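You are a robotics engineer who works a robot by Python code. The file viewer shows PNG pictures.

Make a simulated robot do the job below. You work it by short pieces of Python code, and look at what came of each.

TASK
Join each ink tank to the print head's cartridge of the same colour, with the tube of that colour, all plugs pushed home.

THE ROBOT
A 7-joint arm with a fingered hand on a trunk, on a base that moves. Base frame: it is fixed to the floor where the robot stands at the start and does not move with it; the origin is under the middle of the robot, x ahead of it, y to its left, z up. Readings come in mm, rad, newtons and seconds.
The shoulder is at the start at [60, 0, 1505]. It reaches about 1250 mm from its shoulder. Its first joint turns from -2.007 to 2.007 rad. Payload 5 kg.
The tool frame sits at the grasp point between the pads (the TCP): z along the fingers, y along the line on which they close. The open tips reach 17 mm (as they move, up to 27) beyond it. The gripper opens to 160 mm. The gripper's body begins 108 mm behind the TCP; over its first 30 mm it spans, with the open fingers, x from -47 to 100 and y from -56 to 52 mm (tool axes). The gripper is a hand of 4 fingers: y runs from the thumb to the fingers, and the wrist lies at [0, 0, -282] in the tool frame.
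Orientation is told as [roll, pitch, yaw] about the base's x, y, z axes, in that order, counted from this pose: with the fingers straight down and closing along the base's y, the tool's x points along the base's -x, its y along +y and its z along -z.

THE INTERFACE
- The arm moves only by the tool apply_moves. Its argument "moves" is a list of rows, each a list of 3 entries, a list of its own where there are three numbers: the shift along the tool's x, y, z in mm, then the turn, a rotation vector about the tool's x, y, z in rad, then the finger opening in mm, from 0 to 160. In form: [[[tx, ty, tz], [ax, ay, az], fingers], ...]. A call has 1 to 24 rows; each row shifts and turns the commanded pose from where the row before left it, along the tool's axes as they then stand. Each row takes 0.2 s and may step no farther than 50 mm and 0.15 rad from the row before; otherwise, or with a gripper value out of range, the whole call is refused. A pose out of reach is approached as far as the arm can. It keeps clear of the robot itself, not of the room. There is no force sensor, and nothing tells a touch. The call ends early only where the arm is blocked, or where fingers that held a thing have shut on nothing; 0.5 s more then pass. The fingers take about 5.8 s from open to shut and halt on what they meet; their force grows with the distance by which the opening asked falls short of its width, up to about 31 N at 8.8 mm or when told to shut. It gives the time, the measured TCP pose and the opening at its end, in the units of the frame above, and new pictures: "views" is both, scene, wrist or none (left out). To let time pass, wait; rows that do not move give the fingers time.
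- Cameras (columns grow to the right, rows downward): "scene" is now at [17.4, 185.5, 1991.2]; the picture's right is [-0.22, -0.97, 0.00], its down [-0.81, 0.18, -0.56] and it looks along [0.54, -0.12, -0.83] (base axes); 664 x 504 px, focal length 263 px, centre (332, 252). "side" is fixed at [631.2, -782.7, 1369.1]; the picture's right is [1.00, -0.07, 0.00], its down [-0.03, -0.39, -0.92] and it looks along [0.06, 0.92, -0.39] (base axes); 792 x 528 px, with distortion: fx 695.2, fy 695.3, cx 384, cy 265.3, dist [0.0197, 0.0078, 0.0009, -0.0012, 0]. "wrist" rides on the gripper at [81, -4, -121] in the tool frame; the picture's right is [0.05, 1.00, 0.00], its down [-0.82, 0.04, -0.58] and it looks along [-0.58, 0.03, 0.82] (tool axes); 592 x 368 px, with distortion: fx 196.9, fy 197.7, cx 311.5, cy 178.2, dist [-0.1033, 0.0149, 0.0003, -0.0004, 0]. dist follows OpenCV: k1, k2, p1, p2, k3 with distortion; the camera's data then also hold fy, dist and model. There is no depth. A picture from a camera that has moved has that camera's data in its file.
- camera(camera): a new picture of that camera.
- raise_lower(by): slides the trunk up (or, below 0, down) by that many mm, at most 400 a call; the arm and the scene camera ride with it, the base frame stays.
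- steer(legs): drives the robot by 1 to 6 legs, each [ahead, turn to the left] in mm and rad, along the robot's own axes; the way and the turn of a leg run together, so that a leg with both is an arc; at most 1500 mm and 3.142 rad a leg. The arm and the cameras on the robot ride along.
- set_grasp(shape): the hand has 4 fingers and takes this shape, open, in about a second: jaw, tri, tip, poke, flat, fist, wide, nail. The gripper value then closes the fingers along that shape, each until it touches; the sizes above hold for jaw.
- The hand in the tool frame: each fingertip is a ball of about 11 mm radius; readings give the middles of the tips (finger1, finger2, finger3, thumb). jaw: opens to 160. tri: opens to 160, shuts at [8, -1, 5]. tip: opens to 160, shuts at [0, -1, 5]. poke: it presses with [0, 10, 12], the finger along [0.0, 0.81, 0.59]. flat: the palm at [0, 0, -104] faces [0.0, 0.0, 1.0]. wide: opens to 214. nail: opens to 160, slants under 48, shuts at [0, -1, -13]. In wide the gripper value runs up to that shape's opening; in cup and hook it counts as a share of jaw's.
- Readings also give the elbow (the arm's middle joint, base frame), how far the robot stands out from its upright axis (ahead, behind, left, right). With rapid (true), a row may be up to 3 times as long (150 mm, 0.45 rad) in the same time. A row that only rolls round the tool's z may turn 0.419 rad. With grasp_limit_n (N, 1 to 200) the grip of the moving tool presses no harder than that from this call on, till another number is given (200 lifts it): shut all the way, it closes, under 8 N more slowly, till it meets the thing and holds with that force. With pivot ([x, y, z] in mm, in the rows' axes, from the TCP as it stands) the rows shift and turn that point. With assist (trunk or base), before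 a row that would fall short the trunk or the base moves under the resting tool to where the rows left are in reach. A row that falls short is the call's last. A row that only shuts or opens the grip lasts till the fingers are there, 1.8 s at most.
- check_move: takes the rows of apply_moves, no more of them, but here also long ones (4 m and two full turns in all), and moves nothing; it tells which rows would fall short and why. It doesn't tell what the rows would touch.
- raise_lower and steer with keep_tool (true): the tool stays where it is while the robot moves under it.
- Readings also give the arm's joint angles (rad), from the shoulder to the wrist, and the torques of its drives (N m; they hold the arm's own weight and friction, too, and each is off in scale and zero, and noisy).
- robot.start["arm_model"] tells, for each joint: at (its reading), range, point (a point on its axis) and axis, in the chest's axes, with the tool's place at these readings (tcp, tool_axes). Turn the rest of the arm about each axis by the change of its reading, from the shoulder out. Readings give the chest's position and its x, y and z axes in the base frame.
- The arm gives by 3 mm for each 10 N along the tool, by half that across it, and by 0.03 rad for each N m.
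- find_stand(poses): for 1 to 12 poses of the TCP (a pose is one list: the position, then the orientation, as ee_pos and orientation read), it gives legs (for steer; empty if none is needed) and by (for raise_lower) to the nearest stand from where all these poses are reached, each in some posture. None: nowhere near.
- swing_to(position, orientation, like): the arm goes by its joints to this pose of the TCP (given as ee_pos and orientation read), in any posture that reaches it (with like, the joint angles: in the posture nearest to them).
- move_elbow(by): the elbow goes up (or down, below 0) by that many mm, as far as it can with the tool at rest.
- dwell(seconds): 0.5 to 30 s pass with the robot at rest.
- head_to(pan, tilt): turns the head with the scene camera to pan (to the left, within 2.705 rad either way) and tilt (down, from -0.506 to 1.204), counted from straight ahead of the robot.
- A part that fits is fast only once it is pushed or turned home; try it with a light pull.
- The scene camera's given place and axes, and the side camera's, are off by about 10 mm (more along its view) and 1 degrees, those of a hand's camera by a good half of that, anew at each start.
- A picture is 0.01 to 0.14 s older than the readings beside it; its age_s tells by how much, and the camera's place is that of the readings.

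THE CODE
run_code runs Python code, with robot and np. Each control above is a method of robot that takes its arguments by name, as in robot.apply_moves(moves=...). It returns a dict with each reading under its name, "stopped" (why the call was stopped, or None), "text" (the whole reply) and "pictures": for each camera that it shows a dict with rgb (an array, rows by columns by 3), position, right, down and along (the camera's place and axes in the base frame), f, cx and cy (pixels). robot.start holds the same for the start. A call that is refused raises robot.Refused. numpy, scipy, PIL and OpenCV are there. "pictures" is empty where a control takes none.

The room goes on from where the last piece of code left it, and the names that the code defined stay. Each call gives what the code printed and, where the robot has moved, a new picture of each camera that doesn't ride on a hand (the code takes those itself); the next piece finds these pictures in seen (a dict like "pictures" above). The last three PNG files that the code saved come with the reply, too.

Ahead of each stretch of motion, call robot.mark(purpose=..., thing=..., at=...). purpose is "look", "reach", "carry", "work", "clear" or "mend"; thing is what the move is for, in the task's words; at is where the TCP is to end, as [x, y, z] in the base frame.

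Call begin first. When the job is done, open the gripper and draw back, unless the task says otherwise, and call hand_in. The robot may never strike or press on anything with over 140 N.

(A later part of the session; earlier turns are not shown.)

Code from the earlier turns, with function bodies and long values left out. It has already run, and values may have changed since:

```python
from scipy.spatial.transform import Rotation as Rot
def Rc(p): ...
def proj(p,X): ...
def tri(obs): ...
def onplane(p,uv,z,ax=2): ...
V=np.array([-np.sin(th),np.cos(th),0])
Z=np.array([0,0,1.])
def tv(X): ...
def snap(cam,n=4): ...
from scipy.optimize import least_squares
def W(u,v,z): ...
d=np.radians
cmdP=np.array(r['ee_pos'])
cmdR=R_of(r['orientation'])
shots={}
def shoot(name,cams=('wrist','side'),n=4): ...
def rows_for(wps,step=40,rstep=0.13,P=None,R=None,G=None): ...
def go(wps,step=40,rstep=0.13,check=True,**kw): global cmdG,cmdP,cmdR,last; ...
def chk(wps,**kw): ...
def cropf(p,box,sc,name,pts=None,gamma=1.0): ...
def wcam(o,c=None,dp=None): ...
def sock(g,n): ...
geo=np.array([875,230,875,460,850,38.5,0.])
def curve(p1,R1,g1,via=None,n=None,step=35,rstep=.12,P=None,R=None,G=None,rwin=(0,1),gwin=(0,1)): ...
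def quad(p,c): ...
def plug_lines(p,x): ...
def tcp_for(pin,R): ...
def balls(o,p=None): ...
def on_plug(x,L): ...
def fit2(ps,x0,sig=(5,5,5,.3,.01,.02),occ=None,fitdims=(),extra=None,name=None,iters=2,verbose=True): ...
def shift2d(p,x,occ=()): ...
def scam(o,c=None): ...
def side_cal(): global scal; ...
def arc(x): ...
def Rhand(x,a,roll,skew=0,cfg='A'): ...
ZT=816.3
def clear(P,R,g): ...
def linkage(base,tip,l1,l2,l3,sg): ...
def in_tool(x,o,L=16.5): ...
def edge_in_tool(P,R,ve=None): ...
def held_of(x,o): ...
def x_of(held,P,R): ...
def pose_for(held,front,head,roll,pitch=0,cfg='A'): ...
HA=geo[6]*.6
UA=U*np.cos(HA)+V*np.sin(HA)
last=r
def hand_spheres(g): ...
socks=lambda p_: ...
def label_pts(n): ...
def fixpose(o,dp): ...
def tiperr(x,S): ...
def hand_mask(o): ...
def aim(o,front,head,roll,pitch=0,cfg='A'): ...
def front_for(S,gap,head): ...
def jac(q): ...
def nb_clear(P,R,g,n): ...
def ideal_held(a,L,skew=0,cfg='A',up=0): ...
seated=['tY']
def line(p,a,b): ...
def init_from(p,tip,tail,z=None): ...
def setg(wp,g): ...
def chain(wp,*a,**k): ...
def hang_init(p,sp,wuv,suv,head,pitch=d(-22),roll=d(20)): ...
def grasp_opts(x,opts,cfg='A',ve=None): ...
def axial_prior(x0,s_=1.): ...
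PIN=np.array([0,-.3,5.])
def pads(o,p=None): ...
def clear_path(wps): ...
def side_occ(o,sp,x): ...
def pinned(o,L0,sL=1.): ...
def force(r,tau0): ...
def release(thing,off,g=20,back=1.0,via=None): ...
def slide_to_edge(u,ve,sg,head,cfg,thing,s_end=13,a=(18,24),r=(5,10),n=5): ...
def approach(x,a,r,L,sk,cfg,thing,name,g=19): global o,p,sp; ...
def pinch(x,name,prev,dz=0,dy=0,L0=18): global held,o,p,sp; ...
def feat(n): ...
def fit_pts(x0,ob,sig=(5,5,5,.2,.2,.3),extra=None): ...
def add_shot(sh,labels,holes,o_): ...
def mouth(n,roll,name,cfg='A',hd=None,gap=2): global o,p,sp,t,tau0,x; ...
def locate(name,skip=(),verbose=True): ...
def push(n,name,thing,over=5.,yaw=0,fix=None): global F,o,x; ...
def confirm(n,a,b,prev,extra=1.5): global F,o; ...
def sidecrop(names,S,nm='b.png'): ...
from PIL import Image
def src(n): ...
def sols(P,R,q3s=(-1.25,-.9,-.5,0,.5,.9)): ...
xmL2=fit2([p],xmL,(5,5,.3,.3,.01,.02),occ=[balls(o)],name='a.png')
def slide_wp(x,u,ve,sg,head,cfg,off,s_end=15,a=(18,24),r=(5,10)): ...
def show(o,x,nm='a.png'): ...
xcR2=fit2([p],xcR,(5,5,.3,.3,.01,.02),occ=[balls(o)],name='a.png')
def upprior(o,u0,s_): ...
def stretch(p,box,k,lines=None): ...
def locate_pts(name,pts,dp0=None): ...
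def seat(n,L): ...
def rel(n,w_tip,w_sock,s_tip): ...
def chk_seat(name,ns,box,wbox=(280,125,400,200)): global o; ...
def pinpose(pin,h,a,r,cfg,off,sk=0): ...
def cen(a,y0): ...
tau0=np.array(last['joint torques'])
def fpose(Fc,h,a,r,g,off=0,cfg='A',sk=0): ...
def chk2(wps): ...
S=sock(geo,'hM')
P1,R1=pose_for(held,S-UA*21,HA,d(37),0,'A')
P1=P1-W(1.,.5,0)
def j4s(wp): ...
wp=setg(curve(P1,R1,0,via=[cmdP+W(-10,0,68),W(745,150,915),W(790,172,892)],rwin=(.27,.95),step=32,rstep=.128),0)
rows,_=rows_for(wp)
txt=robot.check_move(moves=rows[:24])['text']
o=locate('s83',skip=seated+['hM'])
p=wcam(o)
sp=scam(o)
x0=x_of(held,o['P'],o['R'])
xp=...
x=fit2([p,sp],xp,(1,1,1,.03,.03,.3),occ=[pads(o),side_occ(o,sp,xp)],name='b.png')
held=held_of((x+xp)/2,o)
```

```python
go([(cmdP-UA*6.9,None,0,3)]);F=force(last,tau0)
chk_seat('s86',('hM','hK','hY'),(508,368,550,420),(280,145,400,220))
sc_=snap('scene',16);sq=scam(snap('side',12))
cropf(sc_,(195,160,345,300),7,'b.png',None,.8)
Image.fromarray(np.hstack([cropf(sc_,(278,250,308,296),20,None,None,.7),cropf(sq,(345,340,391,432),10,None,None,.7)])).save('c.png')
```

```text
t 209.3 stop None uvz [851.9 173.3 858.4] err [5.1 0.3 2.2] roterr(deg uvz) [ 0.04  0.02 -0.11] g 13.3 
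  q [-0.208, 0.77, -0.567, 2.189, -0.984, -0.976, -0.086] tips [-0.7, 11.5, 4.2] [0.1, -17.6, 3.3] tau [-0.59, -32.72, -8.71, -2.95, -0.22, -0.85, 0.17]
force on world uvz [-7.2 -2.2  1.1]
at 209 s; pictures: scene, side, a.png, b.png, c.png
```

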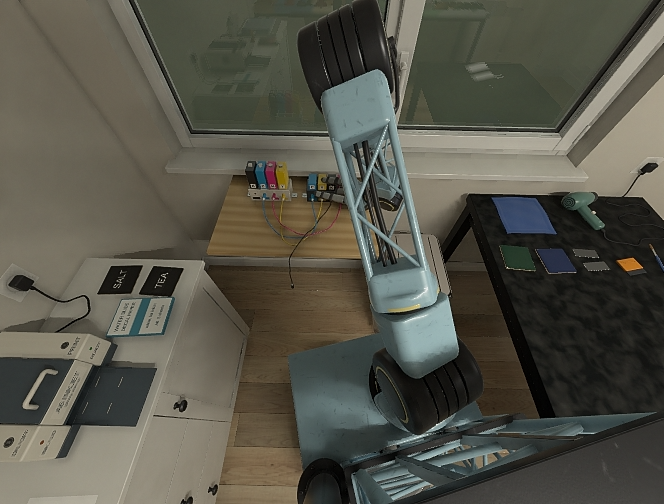

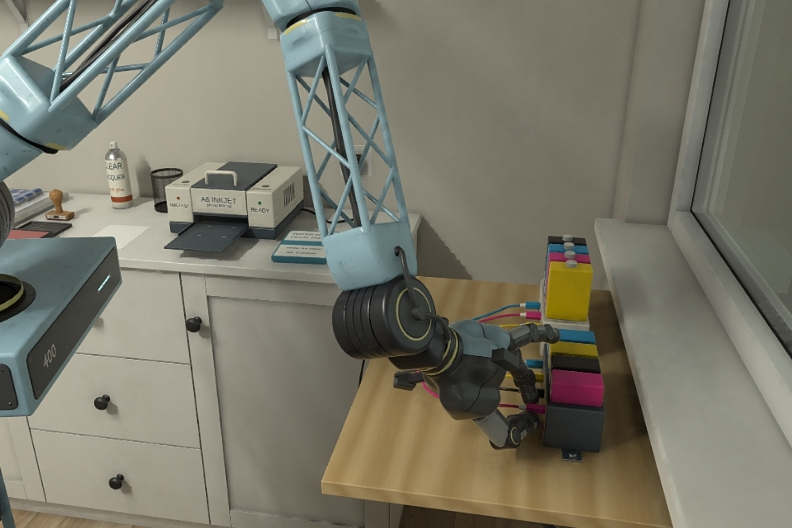

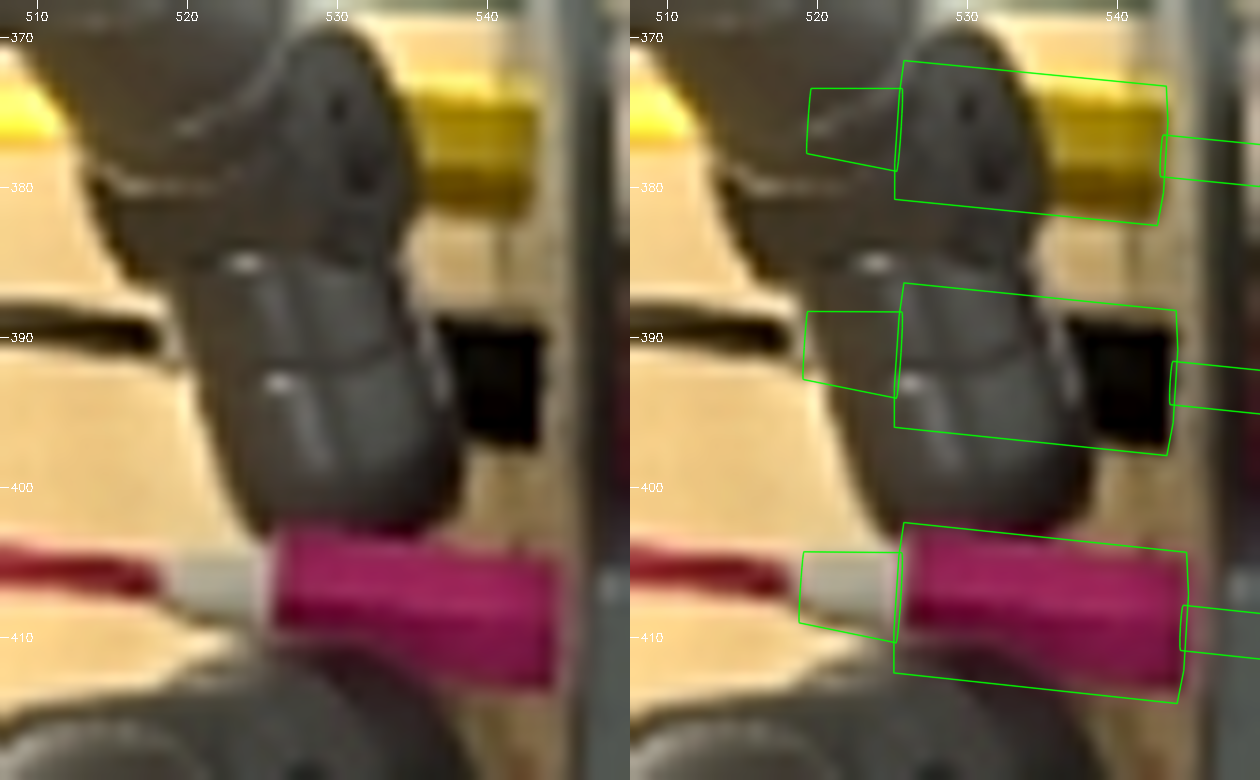

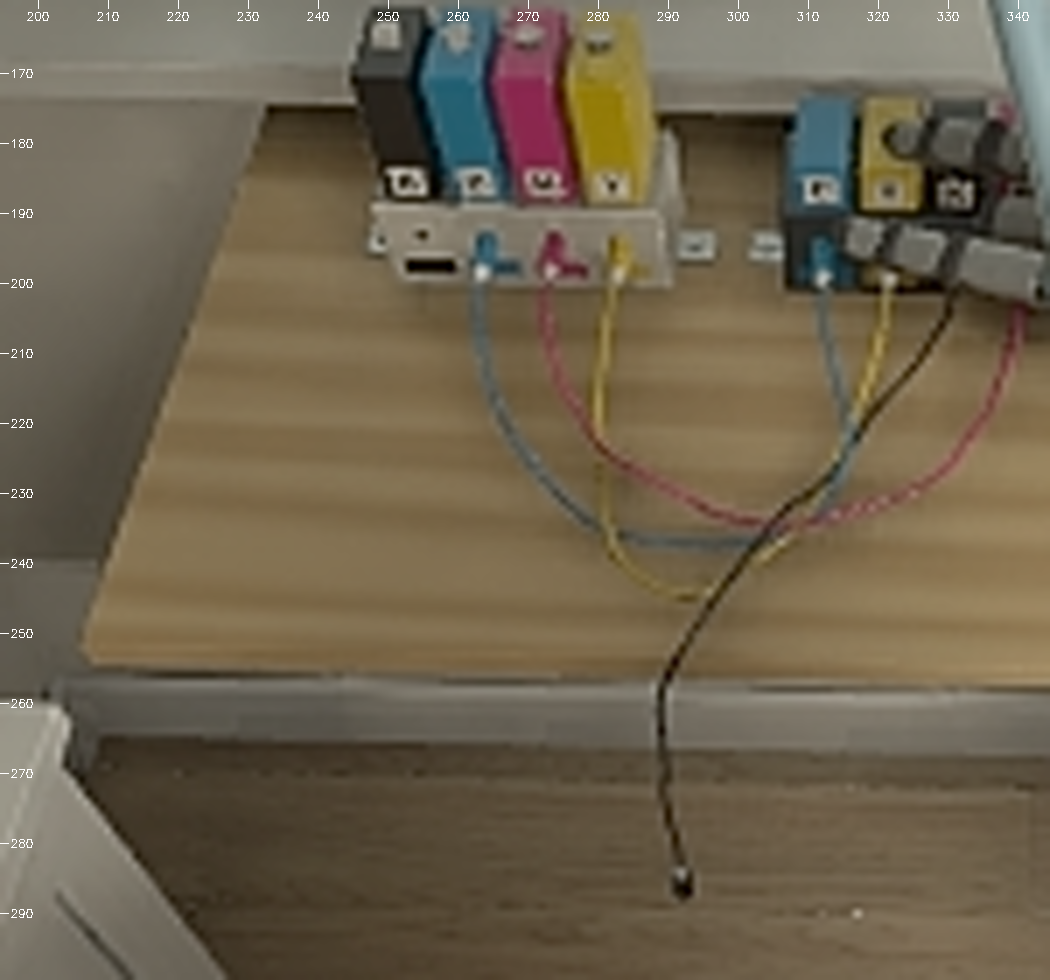

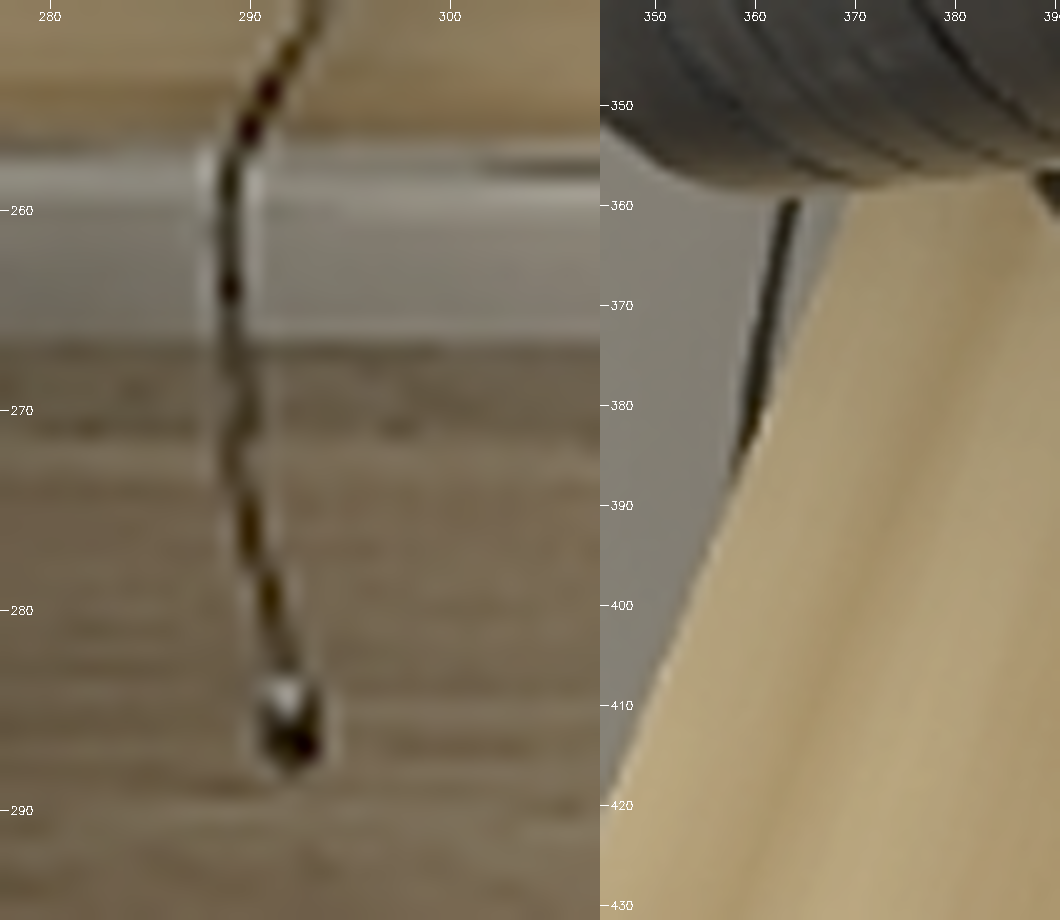

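```python
seated.append('hM')
pts=[(seat('tK',0),(255,193)),(seat('tC',29),(263.4,198.2)),(seat('tM',29),(273.1,198.4)),(seat('tY',29),(282.9,198.6)),(seat('hC',29),(312.2,199.1)),(seat('hY',29),(321.7,199.3)),(W(613,654,ZT),(206.2,251.8)),(W(611.3,36,ZT),(378,255.3))]
def ccam(z):
    q=dict(sc_);R=Rot.from_rotvec(z[3:]).as_matrix()@Rc(sc_);q.update(position=np.array(sc_['position'])+z[:3],right=R[:,0],down=R[:,1],along=R[:,2]);return q
r_=least_squares(lambda z:np.r_[np.concatenate([(proj(ccam(z),X)-uv)/(.3 if i<7 else 1) for i,(X,uv) in enumerate(pts)]),z[:3]/10,z[3:]/.02],np.zeros(6),x_scale='jac');cc=ccam(r_.x);print(r_.x,(r_.fun[:16]*.3).round(1),tv(cc['position']))
for z_ in (680,660,640,620,600): print(z_,tv(onplane(cc,(291.8,284.1),z_)).round(1),tv(onplane(cc,(292.2,286.6),z_-22)).round(1))
cur=np.array([(290,256),(289,258.5),(288.8,261),(289,264),(289.2,267),(289.6,270),(289.2,273),(290,276),(291,280),(291.7,283)])
ts=np.linspace(0,len(cur)-1,200);cu=np.c_[np.interp(ts,range(len(cur)),cur[:,0]),np.interp(ts,range(len(cur)),cur[:,1])]
for suv in [(363.6,360),(361.5,370),(359.8,380),(358.5,386)]:
    best=min(((tri([(cc,c_),(sq,suv)]),tuple(c_)) for c_ in cu),key=lambda a:a[0][1][0]);print(suv,tv(best[0][0]).round(1),np.round(best[0][1][0],2),np.round(best[1],1))
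```

```text
[ 4.371 -8.353 -1.146 -0.01  -0.002 -0.014] [-0.  -0.1 -0.1  0.  -0.1  0.  -0.3  0.  -0.   0.1  0.1  0.1  0.2 -0.2  0.6 -0.1] [  93.554  207.274 1594.454]
680 [559.  360.5 680. ] [559.3 361.6 658. ]
660 [569.2 363.9 660. ] [569.2 364.9 638. ]
640 [579.4 367.3 640. ] [579.2 368.2 618. ]
620 [589.6 370.6 620. ] [589.1 371.5 598. ]
600 [599.8 374.  600. ] [599.1 374.8 578. ]
(363.6, 360) [594.2 362.  788.7] 0.03 [288.8 261.5]
(361.5, 370) [590.2 363.1 768.8] 0.06 [289.1 265.3]
(359.8, 380) [587.  364.  748.8] 0.09 [289.4 268.8]
(358.5, 386) [584.1 365.4 735.8] 0.09 [289.4 271.3]
at 209 s; pictures: none, as the robot has not moved
```

```python
chest=np.array(last['chest position'])
def xhang(pos,psi): return np.r_[pos,np.pi+d(psi),d(-90),0]
xk=xhang([581,368,609],0)
for psi in (-20,0,25,50):
    Rg=Rhand(xhang([581,368,609],psi),d(53),0,d(4),'B');Pg=tcp_for(on_plug(xk,19),Rg);print('psi',psi,tv(Rg[:,2]).round(2),tv(Rg[:,0]).round(2),{k:v for k,v in clear(Pg,Rg,24).items() if v[0]<90});sols(Pg,Rg,(-1.25,-.6,0,.6))
h_=ideal_held(d(53),18,d(4),'B');S=sock(geo,'tK')
for ro in (22,25,28):
    P_1,R_1=pose_for(h_,S,HA,d(ro),0,'B');print(ro,{k:v for k,v in clear(P_1,R_1,0).items() if v[0]<80},[nb_clear(P_1,R_1,g_,n) for n,g_ in (('tC',18),('tM',0),('tY',0))])
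sols(P_1,R_1,(-1.5,-1.25,-.9,-.6,0,.6))
```

```text
psi -20 [ 0.58 -0.15 -0.8 ] [-0.74  0.31 -0.6 ] {'table': (59.4, 'palm')}
   -1.25 8e-24 [-1.98  2.13 -1.25  2.22] [ 2.06  1.05 -1.21] ok [-1.09 -1.05  1.93] ok
   -0.6 1e-30 [-1.34  1.22 -0.6   2.22] [-2.74  0.23  2.9 ] ok [ 0.4  -0.23 -0.24] ok
   0 5e-31 [-0.74  1.05  0.    2.22] [-2.04  0.7   1.88] ok [ 1.1  -0.7  -1.26] ok
   0.6 1e-25 [-0.14  1.23  0.6   2.22] [-2.1   1.24  1.53] ok [ 1.04 -1.24 -1.61] ok
psi 0 [ 0.6   0.06 -0.8 ] [-0.8   0.04 -0.6 ] {'table': (71.5, 'palm')}
   -1.25 2e-05 [-2.24  2.6  -1.25  2.32] [ 2.46  1.42 -1.32] ok [-0.68 -1.42  1.82] ok
   -0.6 7e-31 [-1.3   1.25 -0.6   2.33] [-3.03  0.57  2.9 ] -- [ 0.11 -0.57 -0.24] ok
   0 1e-30 [-0.66  1.06  0.    2.33] [-2.5   0.83  1.93] ok [ 0.64 -0.83 -1.21] ok
   0.6 3e-25 [-0.02  1.25  0.6   2.33] [-2.43  1.26  1.35] ok [ 0.71 -1.26 -1.8 ] ok
psi 25 [ 0.52  0.3  -0.8 ] [-0.74 -0.3  -0.6 ] {'table': (60.4, 'palm')}
   -1.25 3e-03 [-2.06  2.58 -1.25  2.38] [ 2.79  1.55 -1.89] ok [-0.35 -1.55  1.25] ok
   -0.6 8e-18 [-1.16  1.28 -0.6   2.4 ] [3.01 0.97 2.62] -- [-0.13 -0.97 -0.52] ok
   0 1e-30 [-0.49  1.08  0.    2.4 ] [-2.99  0.98  1.77] -- [ 0.15 -0.98 -1.37] ok
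   0.6 5e-18 [0.19 1.28 0.6  2.4 ] [-2.82  1.16  0.99] ok [ 0.33 -1.16 -2.15] ok
psi 50 [ 0.34  0.5  -0.8 ] [-0.55 -0.58 -0.6 ] {'table': (37.2, 'bulge')}
   -1.25 2e-03 [-1.85  2.58 -1.25  2.36] [ 3.1   1.77 -2.39] -- [-0.05 -1.77  0.75] ok
   -0.6 4e-31 [-0.94  1.28 -0.6   2.38] [2.69 1.22 2.25] ok [-0.45 -1.22 -0.89] ok
   0 6e-23 [-0.27  1.08  0.    2.38] [2.82 0.95 1.52] ok [-0.32 -0.95 -1.62] ok
   0.6 6e-30 [0.39 1.28 0.6  2.38] [-3.1   0.84  0.63] -- [ 0.04 -0.84 -2.51] ok
22 {'tankholder': (4.1, 'thumb2'), 'tanks': (0.8, 'idle+'), 'table': (20.5, 'thumb2'), 'tab': (30.0, 'thumb2')} [(2.7, 'fing2'), (6.6, 'idle-'), (9.6, 'idle-')]
25 {'tankholder': (4.1, 'thumb2'), 'tanks': (0.8, 'idle+'), 'table': (19.7, 'thumb2'), 'cabinet': (72.5, 'j6'), 'tab': (29.6, 'thumb2')} [(4.0, 'fing2'), (10.5, 'idle-'), (13.4, 'idle-')]
28 {'tankholder': (4.1, 'thumb2'), 'tanks': (0.8, 'idle+'), 'table': (18.9, 'thumb2'), 'cabinet': (64.8, 'j6'), 'tab': (29.2, 'thumb2')} [(5.1, 'fing2'), (14.1, 'idle-'), (17.7, 'idle-')]
   -1.5 1e-19 [-1.41  1.71 -1.5   1.59] [1.   0.64 1.85] ok [-2.14 -0.64 -1.29] ok
   -1.25 2e-27 [-1.36  1.48 -1.25  1.59] [0.46 0.46 2.21] ok [-2.68 -0.46 -0.93] ok
   -0.9 7e-24 [-1.22  1.22 -0.9   1.59] [-0.49  0.47  2.93] ok [ 2.66 -0.47 -0.21] ok
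   -0.6 3e-28 [-1.05  1.07 -0.6   1.59] [-0.98  0.63 -3.02] -- [ 2.16 -0.63  0.12] ok
   0 4e-18 [-0.64  0.96  0.    1.59] [-1.47  0.99 -2.84] ok [ 1.68 -0.99  0.3 ] ok
   0.6 5e-29 [-0.24  1.07  0.6   1.59] [-1.81  1.37 -2.87] ok [ 1.33 -1.37  0.27] ok
at 209 s; pictures: none, as the robot has not moved
```

```python
P0=cmdP+UA*2.6
w0=[(P0,cmdR,0)]+chain([(P0,cmdR,19)],P0+W(-32,-22,46),cmdR,19,via=[P0+W(-8,-13,19)],step=20)
Rg=Rhand(xhang([581,368,609],0),d(53),0,d(4),'B');Pst=tcp_for(W(548,368,700),Rg)
wa=curve(tcp_for(W(580,345,890),Rg),Rg,24,via=[W(790,150,945),W(660,300,960)],rwin=(0.05,.75),step=38,P=w0[-1][0],R=w0[-1][1],G=19)
w1=setg(curve(Pst,Rg,24,via=[W(790,150,960),W(680,330,1000),W(535,375,960),W(535,368,800)],rwin=(0.05,.5),step=39,P=w0[-1][0],R=w0[-1][1]),24)
clear_path(w0);clear_path(w0+w1);chk2([w0[-1]]+w1);print(j4s(w0+w1)[:,3].max())
for w_ in w1: print(tv(w_[0]).round(0),tv(w_[0]+w_[1]@np.array([-30,123,-13])).round(0),tv(w_[0]+w_[1]@np.array([30,123,-13])).round(0),clear(w_[0],w_[1],24)['table'])
```

```text
{'head': (6.2, 'thumb2', '2/12'), 'carts': (7.0, 'idle-', '1/12'), 'table': (11.1, 'thumb2', '2/12'), 'hK': (5.4, 'fing2', '2/12'), 'hM': (-1.7, 'thumb2', '1/12')}
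{'head': (6.2, 'thumb2', '2/90'), 'carts': (7.0, 'idle-', '1/90'), 'table': (11.1, 'thumb2', '2/90'), 'hK': (5.4, 'fing2', '2/90'), 'hM': (-1.7, 'thumb2', '1/90')}
20 every row is in reach
fingertips at the last pose, as now bent (base frame): [[625.0, 326.0, 692.0], [627.0, 231.0, 702.0], [671.0, 304.0, 725.0], [619.0, 203.0, 701.0]]
2.5377272746802215
[812. 153. 911.] [ 827.  234. 1008.] [778. 254. 980.] (64.8, 'thumb2')
[804. 159. 922.] [ 819.  243. 1016.] [770. 262. 988.] (75.7, 'thumb2')
[791. 171. 933.] [ 806.  260. 1022.] [757. 278. 992.] (87.6, 'thumb2')
[774. 188. 943.] [ 789.  282. 1026.] [741. 298. 995.] (99.0, 'thumb2')
[753. 209. 951.] [ 768.  309. 1028.] [720. 324. 996.] (108.9, 'thumb2')
[728. 234. 957.] [ 743.  339. 1026.] [695. 351. 992.] (115.9, 'thumb2')
[700. 259. 958.] [ 716.  370. 1018.] [668. 380. 984.] (118.9, 'thumb2')
[672. 285. 954.] [ 687.  400. 1006.] [639. 407. 970.] (117.1, 'thumb2')
[643. 307. 945.] [659. 426. 987.] [611. 430. 951.] (109.6, 'thumb2')
[616. 327. 929.] [632. 447. 966.] [585. 450. 930.] (95.4, 'thumb2')
[593. 342. 909.] [609. 463. 946.] [561. 465. 910.] (76.3, 'thumb2')
[574. 353. 883.] [590. 474. 920.] [542. 476. 884.] (59.1, 'thumb2')
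[560. 361. 855.] [576. 481. 892.] [528. 484. 856.] (47.8, 'thumb2')
[550. 365. 824.] [566. 486. 861.] [518. 488. 825.] (47.5, 'thumb2')
[545. 367. 794.] [561. 488. 831.] [513. 490. 795.] (43.4, 'idle-')
[542. 368. 766.] [559. 489. 803.] [511. 491. 767.] (43.5, 'idle-')
[542. 368. 741.] [559. 489. 778.] [511. 491. 742.] (44.8, 'idle-')
[544. 368. 720.] [560. 489. 757.] [512. 491. 721.] (51.7, 'idle-')
[545. 368. 704.] [561. 489. 741.] [513. 491. 705.] (60.2, 'idle-')
at 209 s; pictures: scene, side
```

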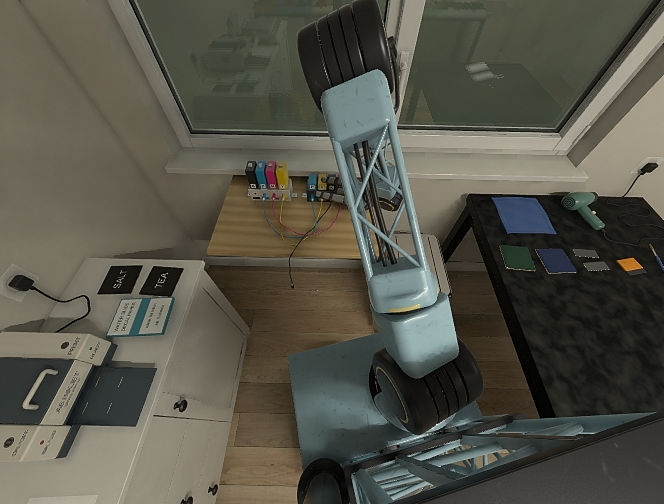

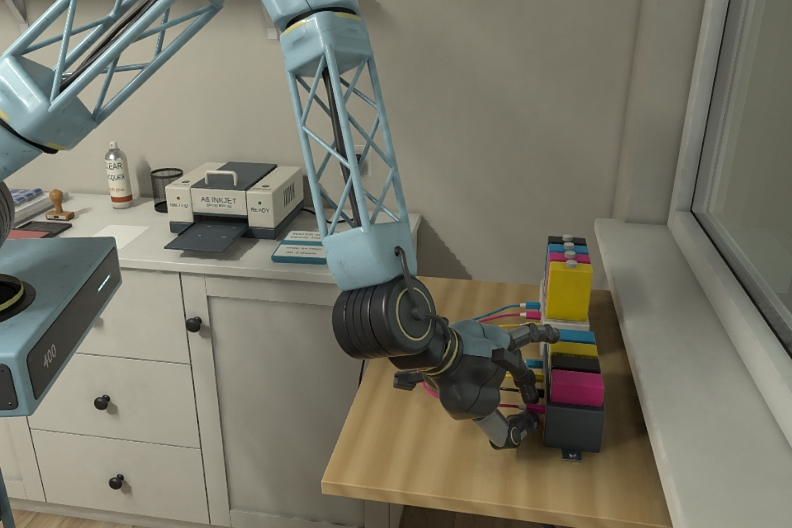

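```python
Pst=tcp_for(W(557,368,725),Rg)
w1=setg(curve(Pst,Rg,24,via=[W(790,165,945),W(690,350,965),W(550,378,940),W(548,368,815)],rwin=(0.05,.5),step=39,P=w0[-1][0],R=w0[-1][1]),24)
clear_path(w0+w1);chk2([w0[-1]]+w1);m=j4s(w0+w1)[:,3].max();print(m,min(clear(a,b,24)['table'][0] for a,b,c in w1));assert m<2.52
robot.mark(purpose='clear',thing='magenta tube, plug in the magenta cartridge',at=[float(v) for v in w0[-1][0]]);go(w0)
robot.mark(purpose='mend',thing='black tube, free plug hanging over the front edge',at=[float(v) for v in W(578,368,631)]);go(w1)
o=shoot('s87',n=8);p=wcam(o);sp=scam(o)
cropf(p,(0,0,592,368),2,'b.png',plug_lines(p,xk),.7)
c=proj(p,on_plug(xk,12)).astype(int);Image.fromarray(stretch(p,(c[0]-30,c[1]-35,c[0]+30,c[1]+35),14)).save('a.png')
cropf(sp,(300,340,400,430),10,'c.png',balls(o,sp),.7);
```

```text
{'head': (6.2, 'thumb2', '2/83'), 'carts': (7.0, 'idle-', '1/83'), 'table': (11.1, 'thumb2', '2/83'), 'hK': (5.4, 'fing2', '2/83'), 'hM': (-1.7, 'thumb2', '1/83')}
20 every row is in reach
fingertips at the last pose, as now bent (base frame): [[634.0, 324.0, 717.0], [635.0, 228.0, 727.0], [679.0, 301.0, 750.0], [627.0, 201.0, 726.0]]
2.5164674144814208 32.6
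t 211.6 stop None uvz [818.2 151.  904. ] err [ 0.7 -0.1  1.8] roterr(deg uvz) [-0.17 -0.08 -0.13] g 18.6 
  q [-0.213, 0.653, -0.621, 2.272, -1.075, -0.967, -0.068] tips [-0.1, 18.6, 5.9] [0.3, -21.4, 4.6] tau [-0.82, -30.38, -8.08, -7.74, 0.79, -1.38, 0.13]
t 216.2 stop None uvz [554.2 367.1 727.8] err [ 0.3 -1.  -1.2] roterr(deg uvz) [-0.16 -0.22  0.03] g 24.6 
  q [-1.234, 0.937, -0.524, 2.459, 0.346, -0.513, -0.658] tips [-0.3, 22.2, 6.0] [0.5, -25.4, 3.9] tau [-0.73, -30.81, -9.16, -0.26, 0.52, -0.88, 0.14]
at 216 s; pictures: scene, side, b.png, a.png, c.png
```

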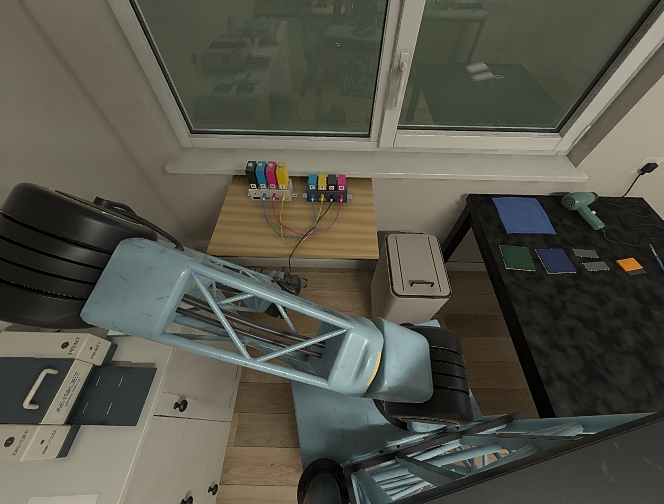

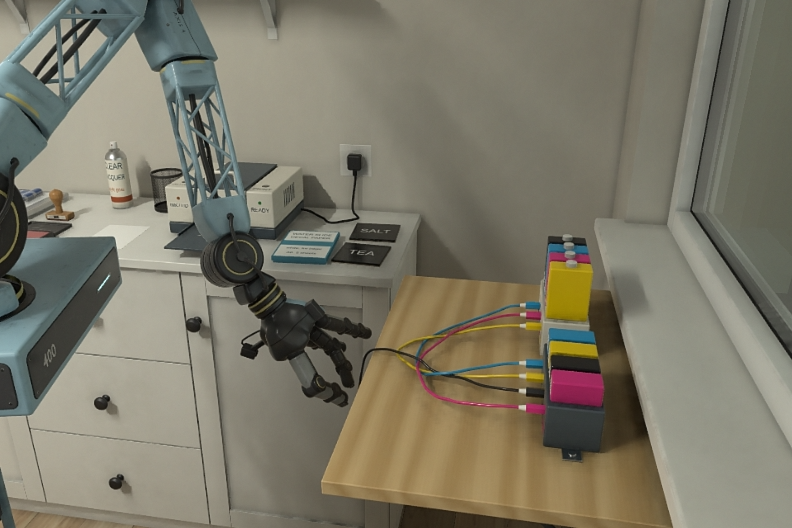

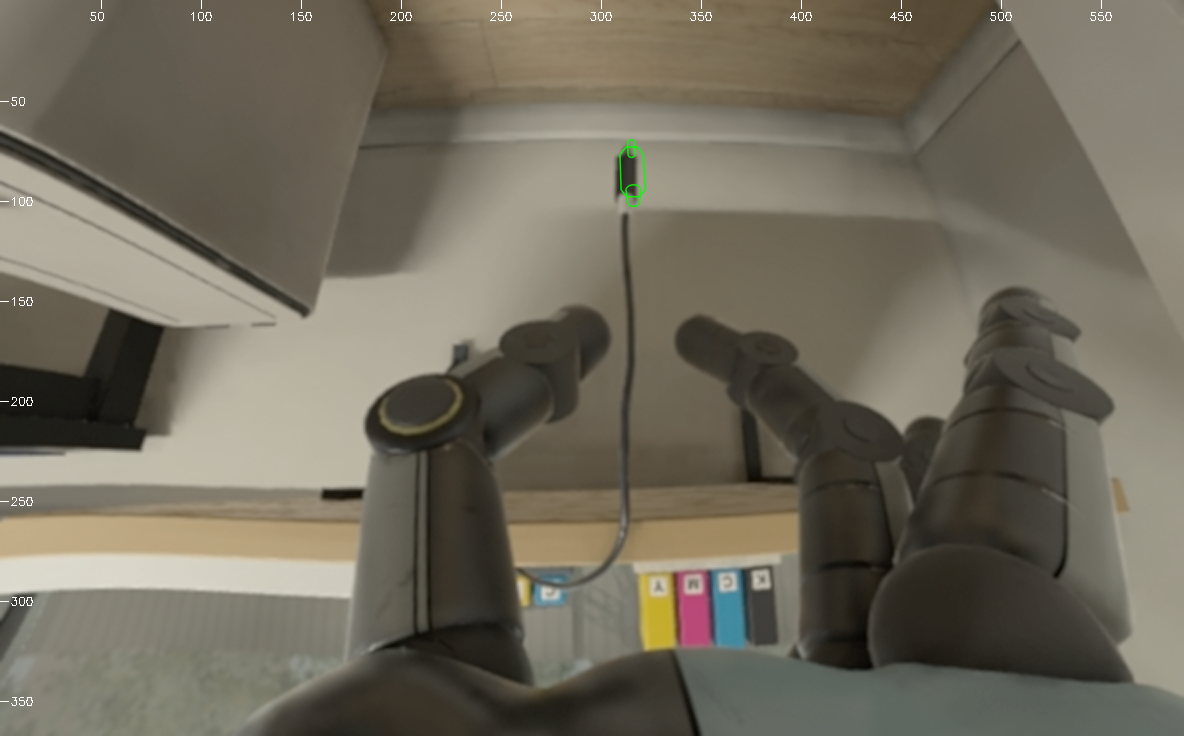

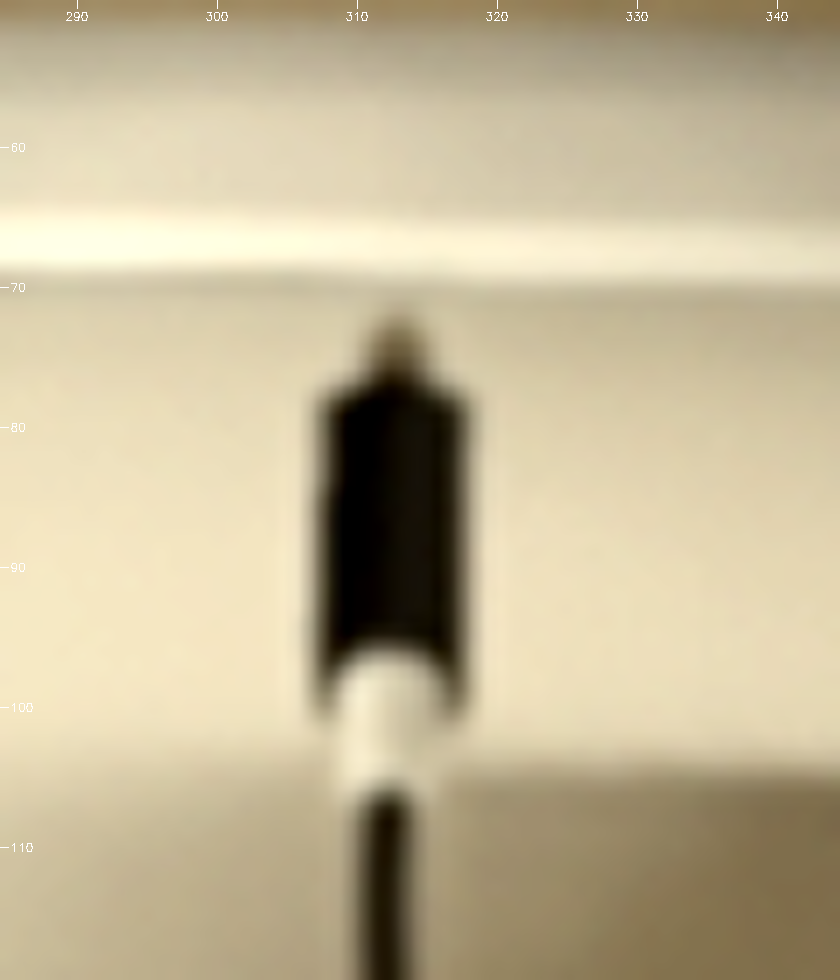

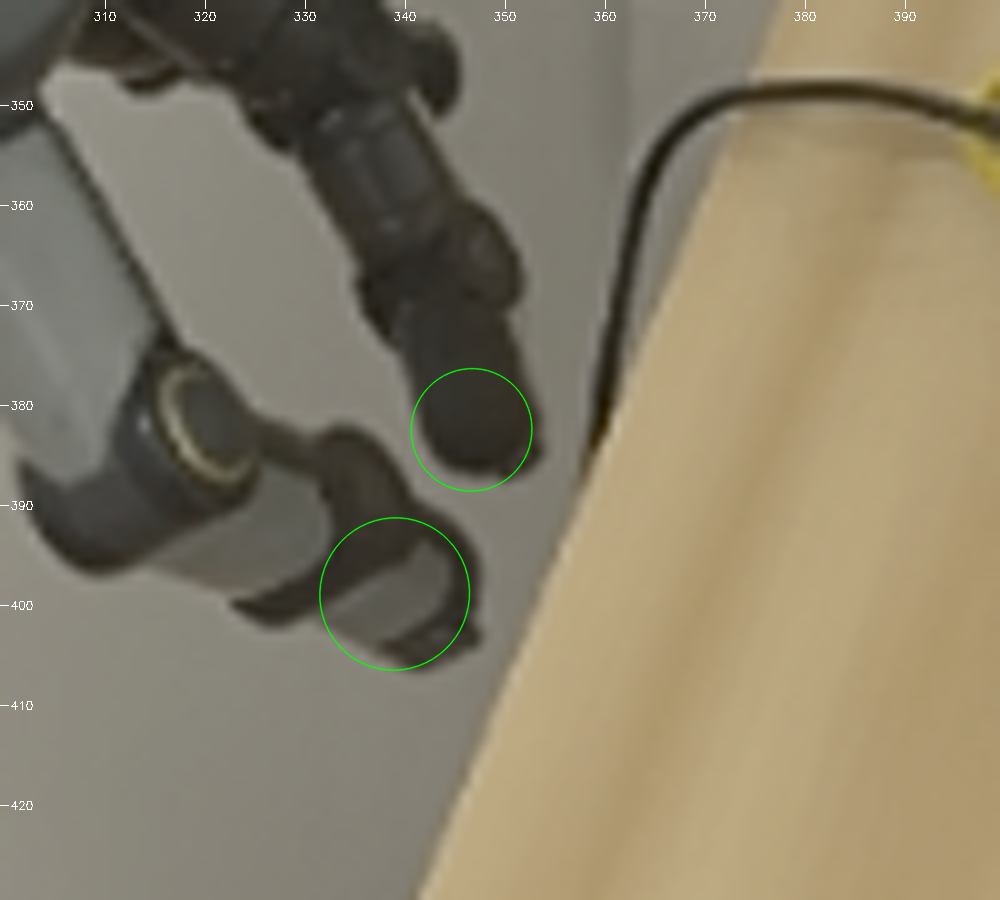

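```python
o87=dict(shots['s87'])
Ls=[label_pts(n) for n in ('tY','tM','tC','tK')];Qs=[quad(p,proj(p,L)) for L in Ls];print([np.round((q-proj(p,L)).mean(0),2) for q,L in zip(Qs,Ls)])
def f(z):
    pw=wcam(o87,dp=z[:6]);T=W(*z[6:9]);Pn=o87['P']+z[:3]
    r=[((proj(pw,L)-q).mean(0))/.3 for L,q in zip(Ls,Qs)]
    r+=[(proj(sp,Pn+o87['R']@np.array([0,22.9,6.3]))-(347.2,380.9))/.7,(proj(sp,Pn+o87['R']@np.array([0,-25.1,4.2]))-(340,397.8))/.7]
    r+=[(proj(pw,T+Z*h)-uv)/.4 for h,uv in ((-8.9,(312.9,73.3)),(0,(312.7,79.3)),(23.7,(312.4,99.0)),(32.6,(312.1,106.6)))]
    r+=[(proj(cc,T+Z*28.5)-(291.8,284.1))/.35,z[:3]/1.5,z[3:6]/.003]
    return np.concatenate(r)
r_=least_squares(f,np.r_[np.zeros(6),581,368,609],x_scale='jac');print(tv(r_.x[:3]),np.degrees(tv(r_.x[3:6])),r_.x[6:],np.sqrt(np.diag(np.linalg.inv(r_.jac.T@r_.jac)))[6:],r_.fun.round(1))
def width(p,y0,y1,x0,x1):
    g=p['rgb'][y0:y1,x0:x1].astype(float).mean(2).mean(0);bg=np.interp(np.arange(len(g)),[0.5,len(g)-1.5],[g[:2].mean(),g[-2:].mean()]);fg=np.sort(g)[:5].mean();a=(bg-g)/(bg-fg);return a.sum(),x0+(a*np.arange(len(a))).sum()/a.sum()
T=W(*r_.x[6:9])+Z*12;pw=wcam(o87,dp=r_.x[:6]);print(width(p,82,94,302,324),np.linalg.norm(proj(pw,T+V*5.5)-proj(pw,T-V*5.5)))
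```

```text
[array([0.38, 0.12]), array([-0.24,  0.2 ]), array([-0.44, -0.24]), array([-0.63,  0.32])]
[0.686 0.833 0.923] [-0.122  0.092 -0.06 ] [571.686 364.38  623.504] [1.84  0.818 1.931] [-2.4 -0.5 -0.2 -0.6  0.7  1.   1.5 -0.7  0.   1.2 -0.2  0.4 -2.5 -0.2 -1.4  1.4  1.1 -0.5  2.6 -0.5  0.5  1.   0.6  0.4  0.6 -0.6  0.7 -0.4]
(np.float64(10.259920948647771), np.float64(312.47136726961224)) 11.08284898962794
at 216 s; pictures: none, as the robot has not moved
```

```python
def edge_y(p,x0,x1,y0,y1):
    g=(p['rgb'][y0:y1,x0:x1].astype(float).mean(2).mean(1));dg=np.abs(np.diff(g));dg=np.clip(dg-.15*dg.max(),0,None);return y0+.5+(dg*np.arange(len(dg))).sum()/dg.sum()
# tail end as seen on known plugs: distance of the collar/tube boundary from the front face
for nm,xx,tt in (('s47',xmL2,(315,317,147,156)),('s57',xcR2,(317,319,155,164))):
    q=wcam(shots[nm]);yy=edge_y(q,*tt);Lg=np.linspace(28,38,101);ys=[proj(q,on_plug(xx,L)+Z*2.4)[1] for L in Lg];print(nm,yy,np.interp(yy,ys,Lg))
print('tail',edge_y(p,311,314,102,110),'collar/body',edge_y(p,311,314,92,100),'shoulder',edge_y(p,308,310,73,82),edge_y(p,316,318,73,82),'tip',edge_y(p,312,315,70,75))
def axis(a,b): e=W(-np.tan(a),np.tan(b),-1);return e/np.linalg.norm(e)
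def f(z):
    pw=wcam(o87,dp=z[:6]);T=W(*z[6:9]);Pn=o87['P']+z[:3];e=axis(*z[9:11])
    r=[((proj(pw,L)-q).mean(0))/.4 for L,q in zip(Ls,Qs)]
    r+=[(proj(sp,Pn+o87['R']@np.array([0,22.9,6.3]))-(347.2,380.9))/.7,(proj(sp,Pn+o87['R']@np.array([0,-25.1,4.2]))-(340,397.8))/.7]
    r+=[(proj(pw,T-e*h)-uv)/.4 for h,uv in ((-8.9,(312.9,73.3)),(0,(312.7,79.6)),(23.7,(312.4,98.8)),(32.8,(312.1,107)))]
    r+=[(proj(cc,T-e*28.5)-(291.8,284.1))/.35,(proj(cc,T-e*8)-(292.2,286.3))/.6,z[:3]/1.5,z[3:6]/.003]
    return np.concatenate(r)
r_=least_squares(f,np.r_[np.zeros(6),575,366,620,0,0],x_scale='jac');z87=r_.x;print(tv(r_.x[:3]),r_.x[6:9],np.degrees(r_.x[9:]),np.sqrt(np.diag(np.linalg.inv(r_.jac.T@r_.jac)))[6:],r_.fun.round(1))
pw=wcam(o87,dp=z87[:6]);ys=np.arange(110,270,1);xs=[]
for y in ys:
    g=p['rgb'][y,304:324].astype(float).mean(1);a=np.clip(np.median(g)-g-8,0,None);xs.append(304+(a*np.arange(20)).sum()/max(a.sum(),1e-9))
for suv in [(363.4,360),(361.5,370),(359.8,380),(358.8,385)]:
    best=min(((tri([(pw,(x_,y_)),(sp,suv)]),(x_,y_)) for x_,y_ in zip(xs,ys)),key=lambda a:a[0][1][0]);print(suv,tv(best[0][0]).round(1),np.round(best[0][1][0],2),np.round(best[1],1))
```

```text
s47 150.2149947753396 33.09203103459599
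s57 158.98756906077347 33.24791804851223
tail 106.081123517097 collar/body 96.15336463223787 shoulder 77.53613369467028 77.50628831944663 tip 72.46057222609909
[0.455 1.399 0.743] [573.436 365.986 621.334] [1.797 2.744] [2.047 0.88  2.453 0.024 0.012] [-1.8 -0.2 -0.2 -0.4  0.4  0.7  1.  -0.8 -0.   1.1 -0.3  0.2 -0.  -0.5  0.1  0.6 -0.1  0.5  0.2 -0.5  0.7  0.1  0.3  0.5  0.5  0.8  0.5  0.4  0.6 -0.4]
(363.4, 360) [593.9 361.8 788.7] 0.07 [313.2 254. ]
(361.5, 370) [590.6 361.5 769.9] 0.16 [312.5 232. ]
(359.8, 380) [587.4 361.7 750.3] 0.13 [312.1 209. ]
(358.8, 385) [585.3 363.  739.4] 0.09 [313.1 196. ]
at 216 s; pictures: none, as the robot has not moved
```

```python
def frame(e,l): l=l-e*(l@e);l=l/np.linalg.norm(l);return np.c_[e,l,np.cross(e,l)]
def Rfor(e,a,sk,l=V): et=np.array([np.cos(a)*np.cos(sk),-np.sin(sk),np.sin(a)*np.cos(sk)]);return frame(e,l)@frame(et,np.array([0,1.,0])).T
e=axis(z87[9],z87[10]*.6);T=W(*z87[6:9]);Rg=Rfor(e,d(52),d(4))
tgt=tcp_for(T-e*19,Rg)-(o87['P']+z87[:3]-cmdP)
wp=setg(curve(tgt,Rg,24,via=[tgt+W(-14,0,22)],step=22),24);clear_path(wp);chk(wp);go(wp)
o=shoot('s88',n=10);p=wcam(o);sp=scam(o)
Image.fromarray(stretch(p,(270,120,370,210),11,[proj(p,o['P']+o['R']@PIN)])).save('a.png');cropf(p,(0,0,592,368),2,'b.png',None,.7)
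sc2=snap('scene',12);cropf(sc2,(255,250,325,310),16,'c.png',None,.7);
```

```text
{}
6 rows
every row is in reach
fingertips at the last pose, as now bent (base frame): [[645.0, 339.0, 651.0], [654.0, 231.0, 643.0], [690.0, 323.0, 687.0], [641.0, 185.0, 640.0]]
t 217.8 stop None uvz [572.5 366.2 645.5] err [2.2 1.3 0.7] roterr(deg uvz) [-0.46 -0.01 -0.04] g 24.6 
  q [-1.117, 1.119, -0.429, 2.36, 0.311, -0.627, -0.588] tips [-0.3, 22.2, 6.0] [0.5, -25.4, 3.9] tau [-1.02, -33.34, -9.09, 2.37, 0.57, -0.86, 0.2]
at 218 s; pictures: scene, side, a.png, b.png, c.png
```

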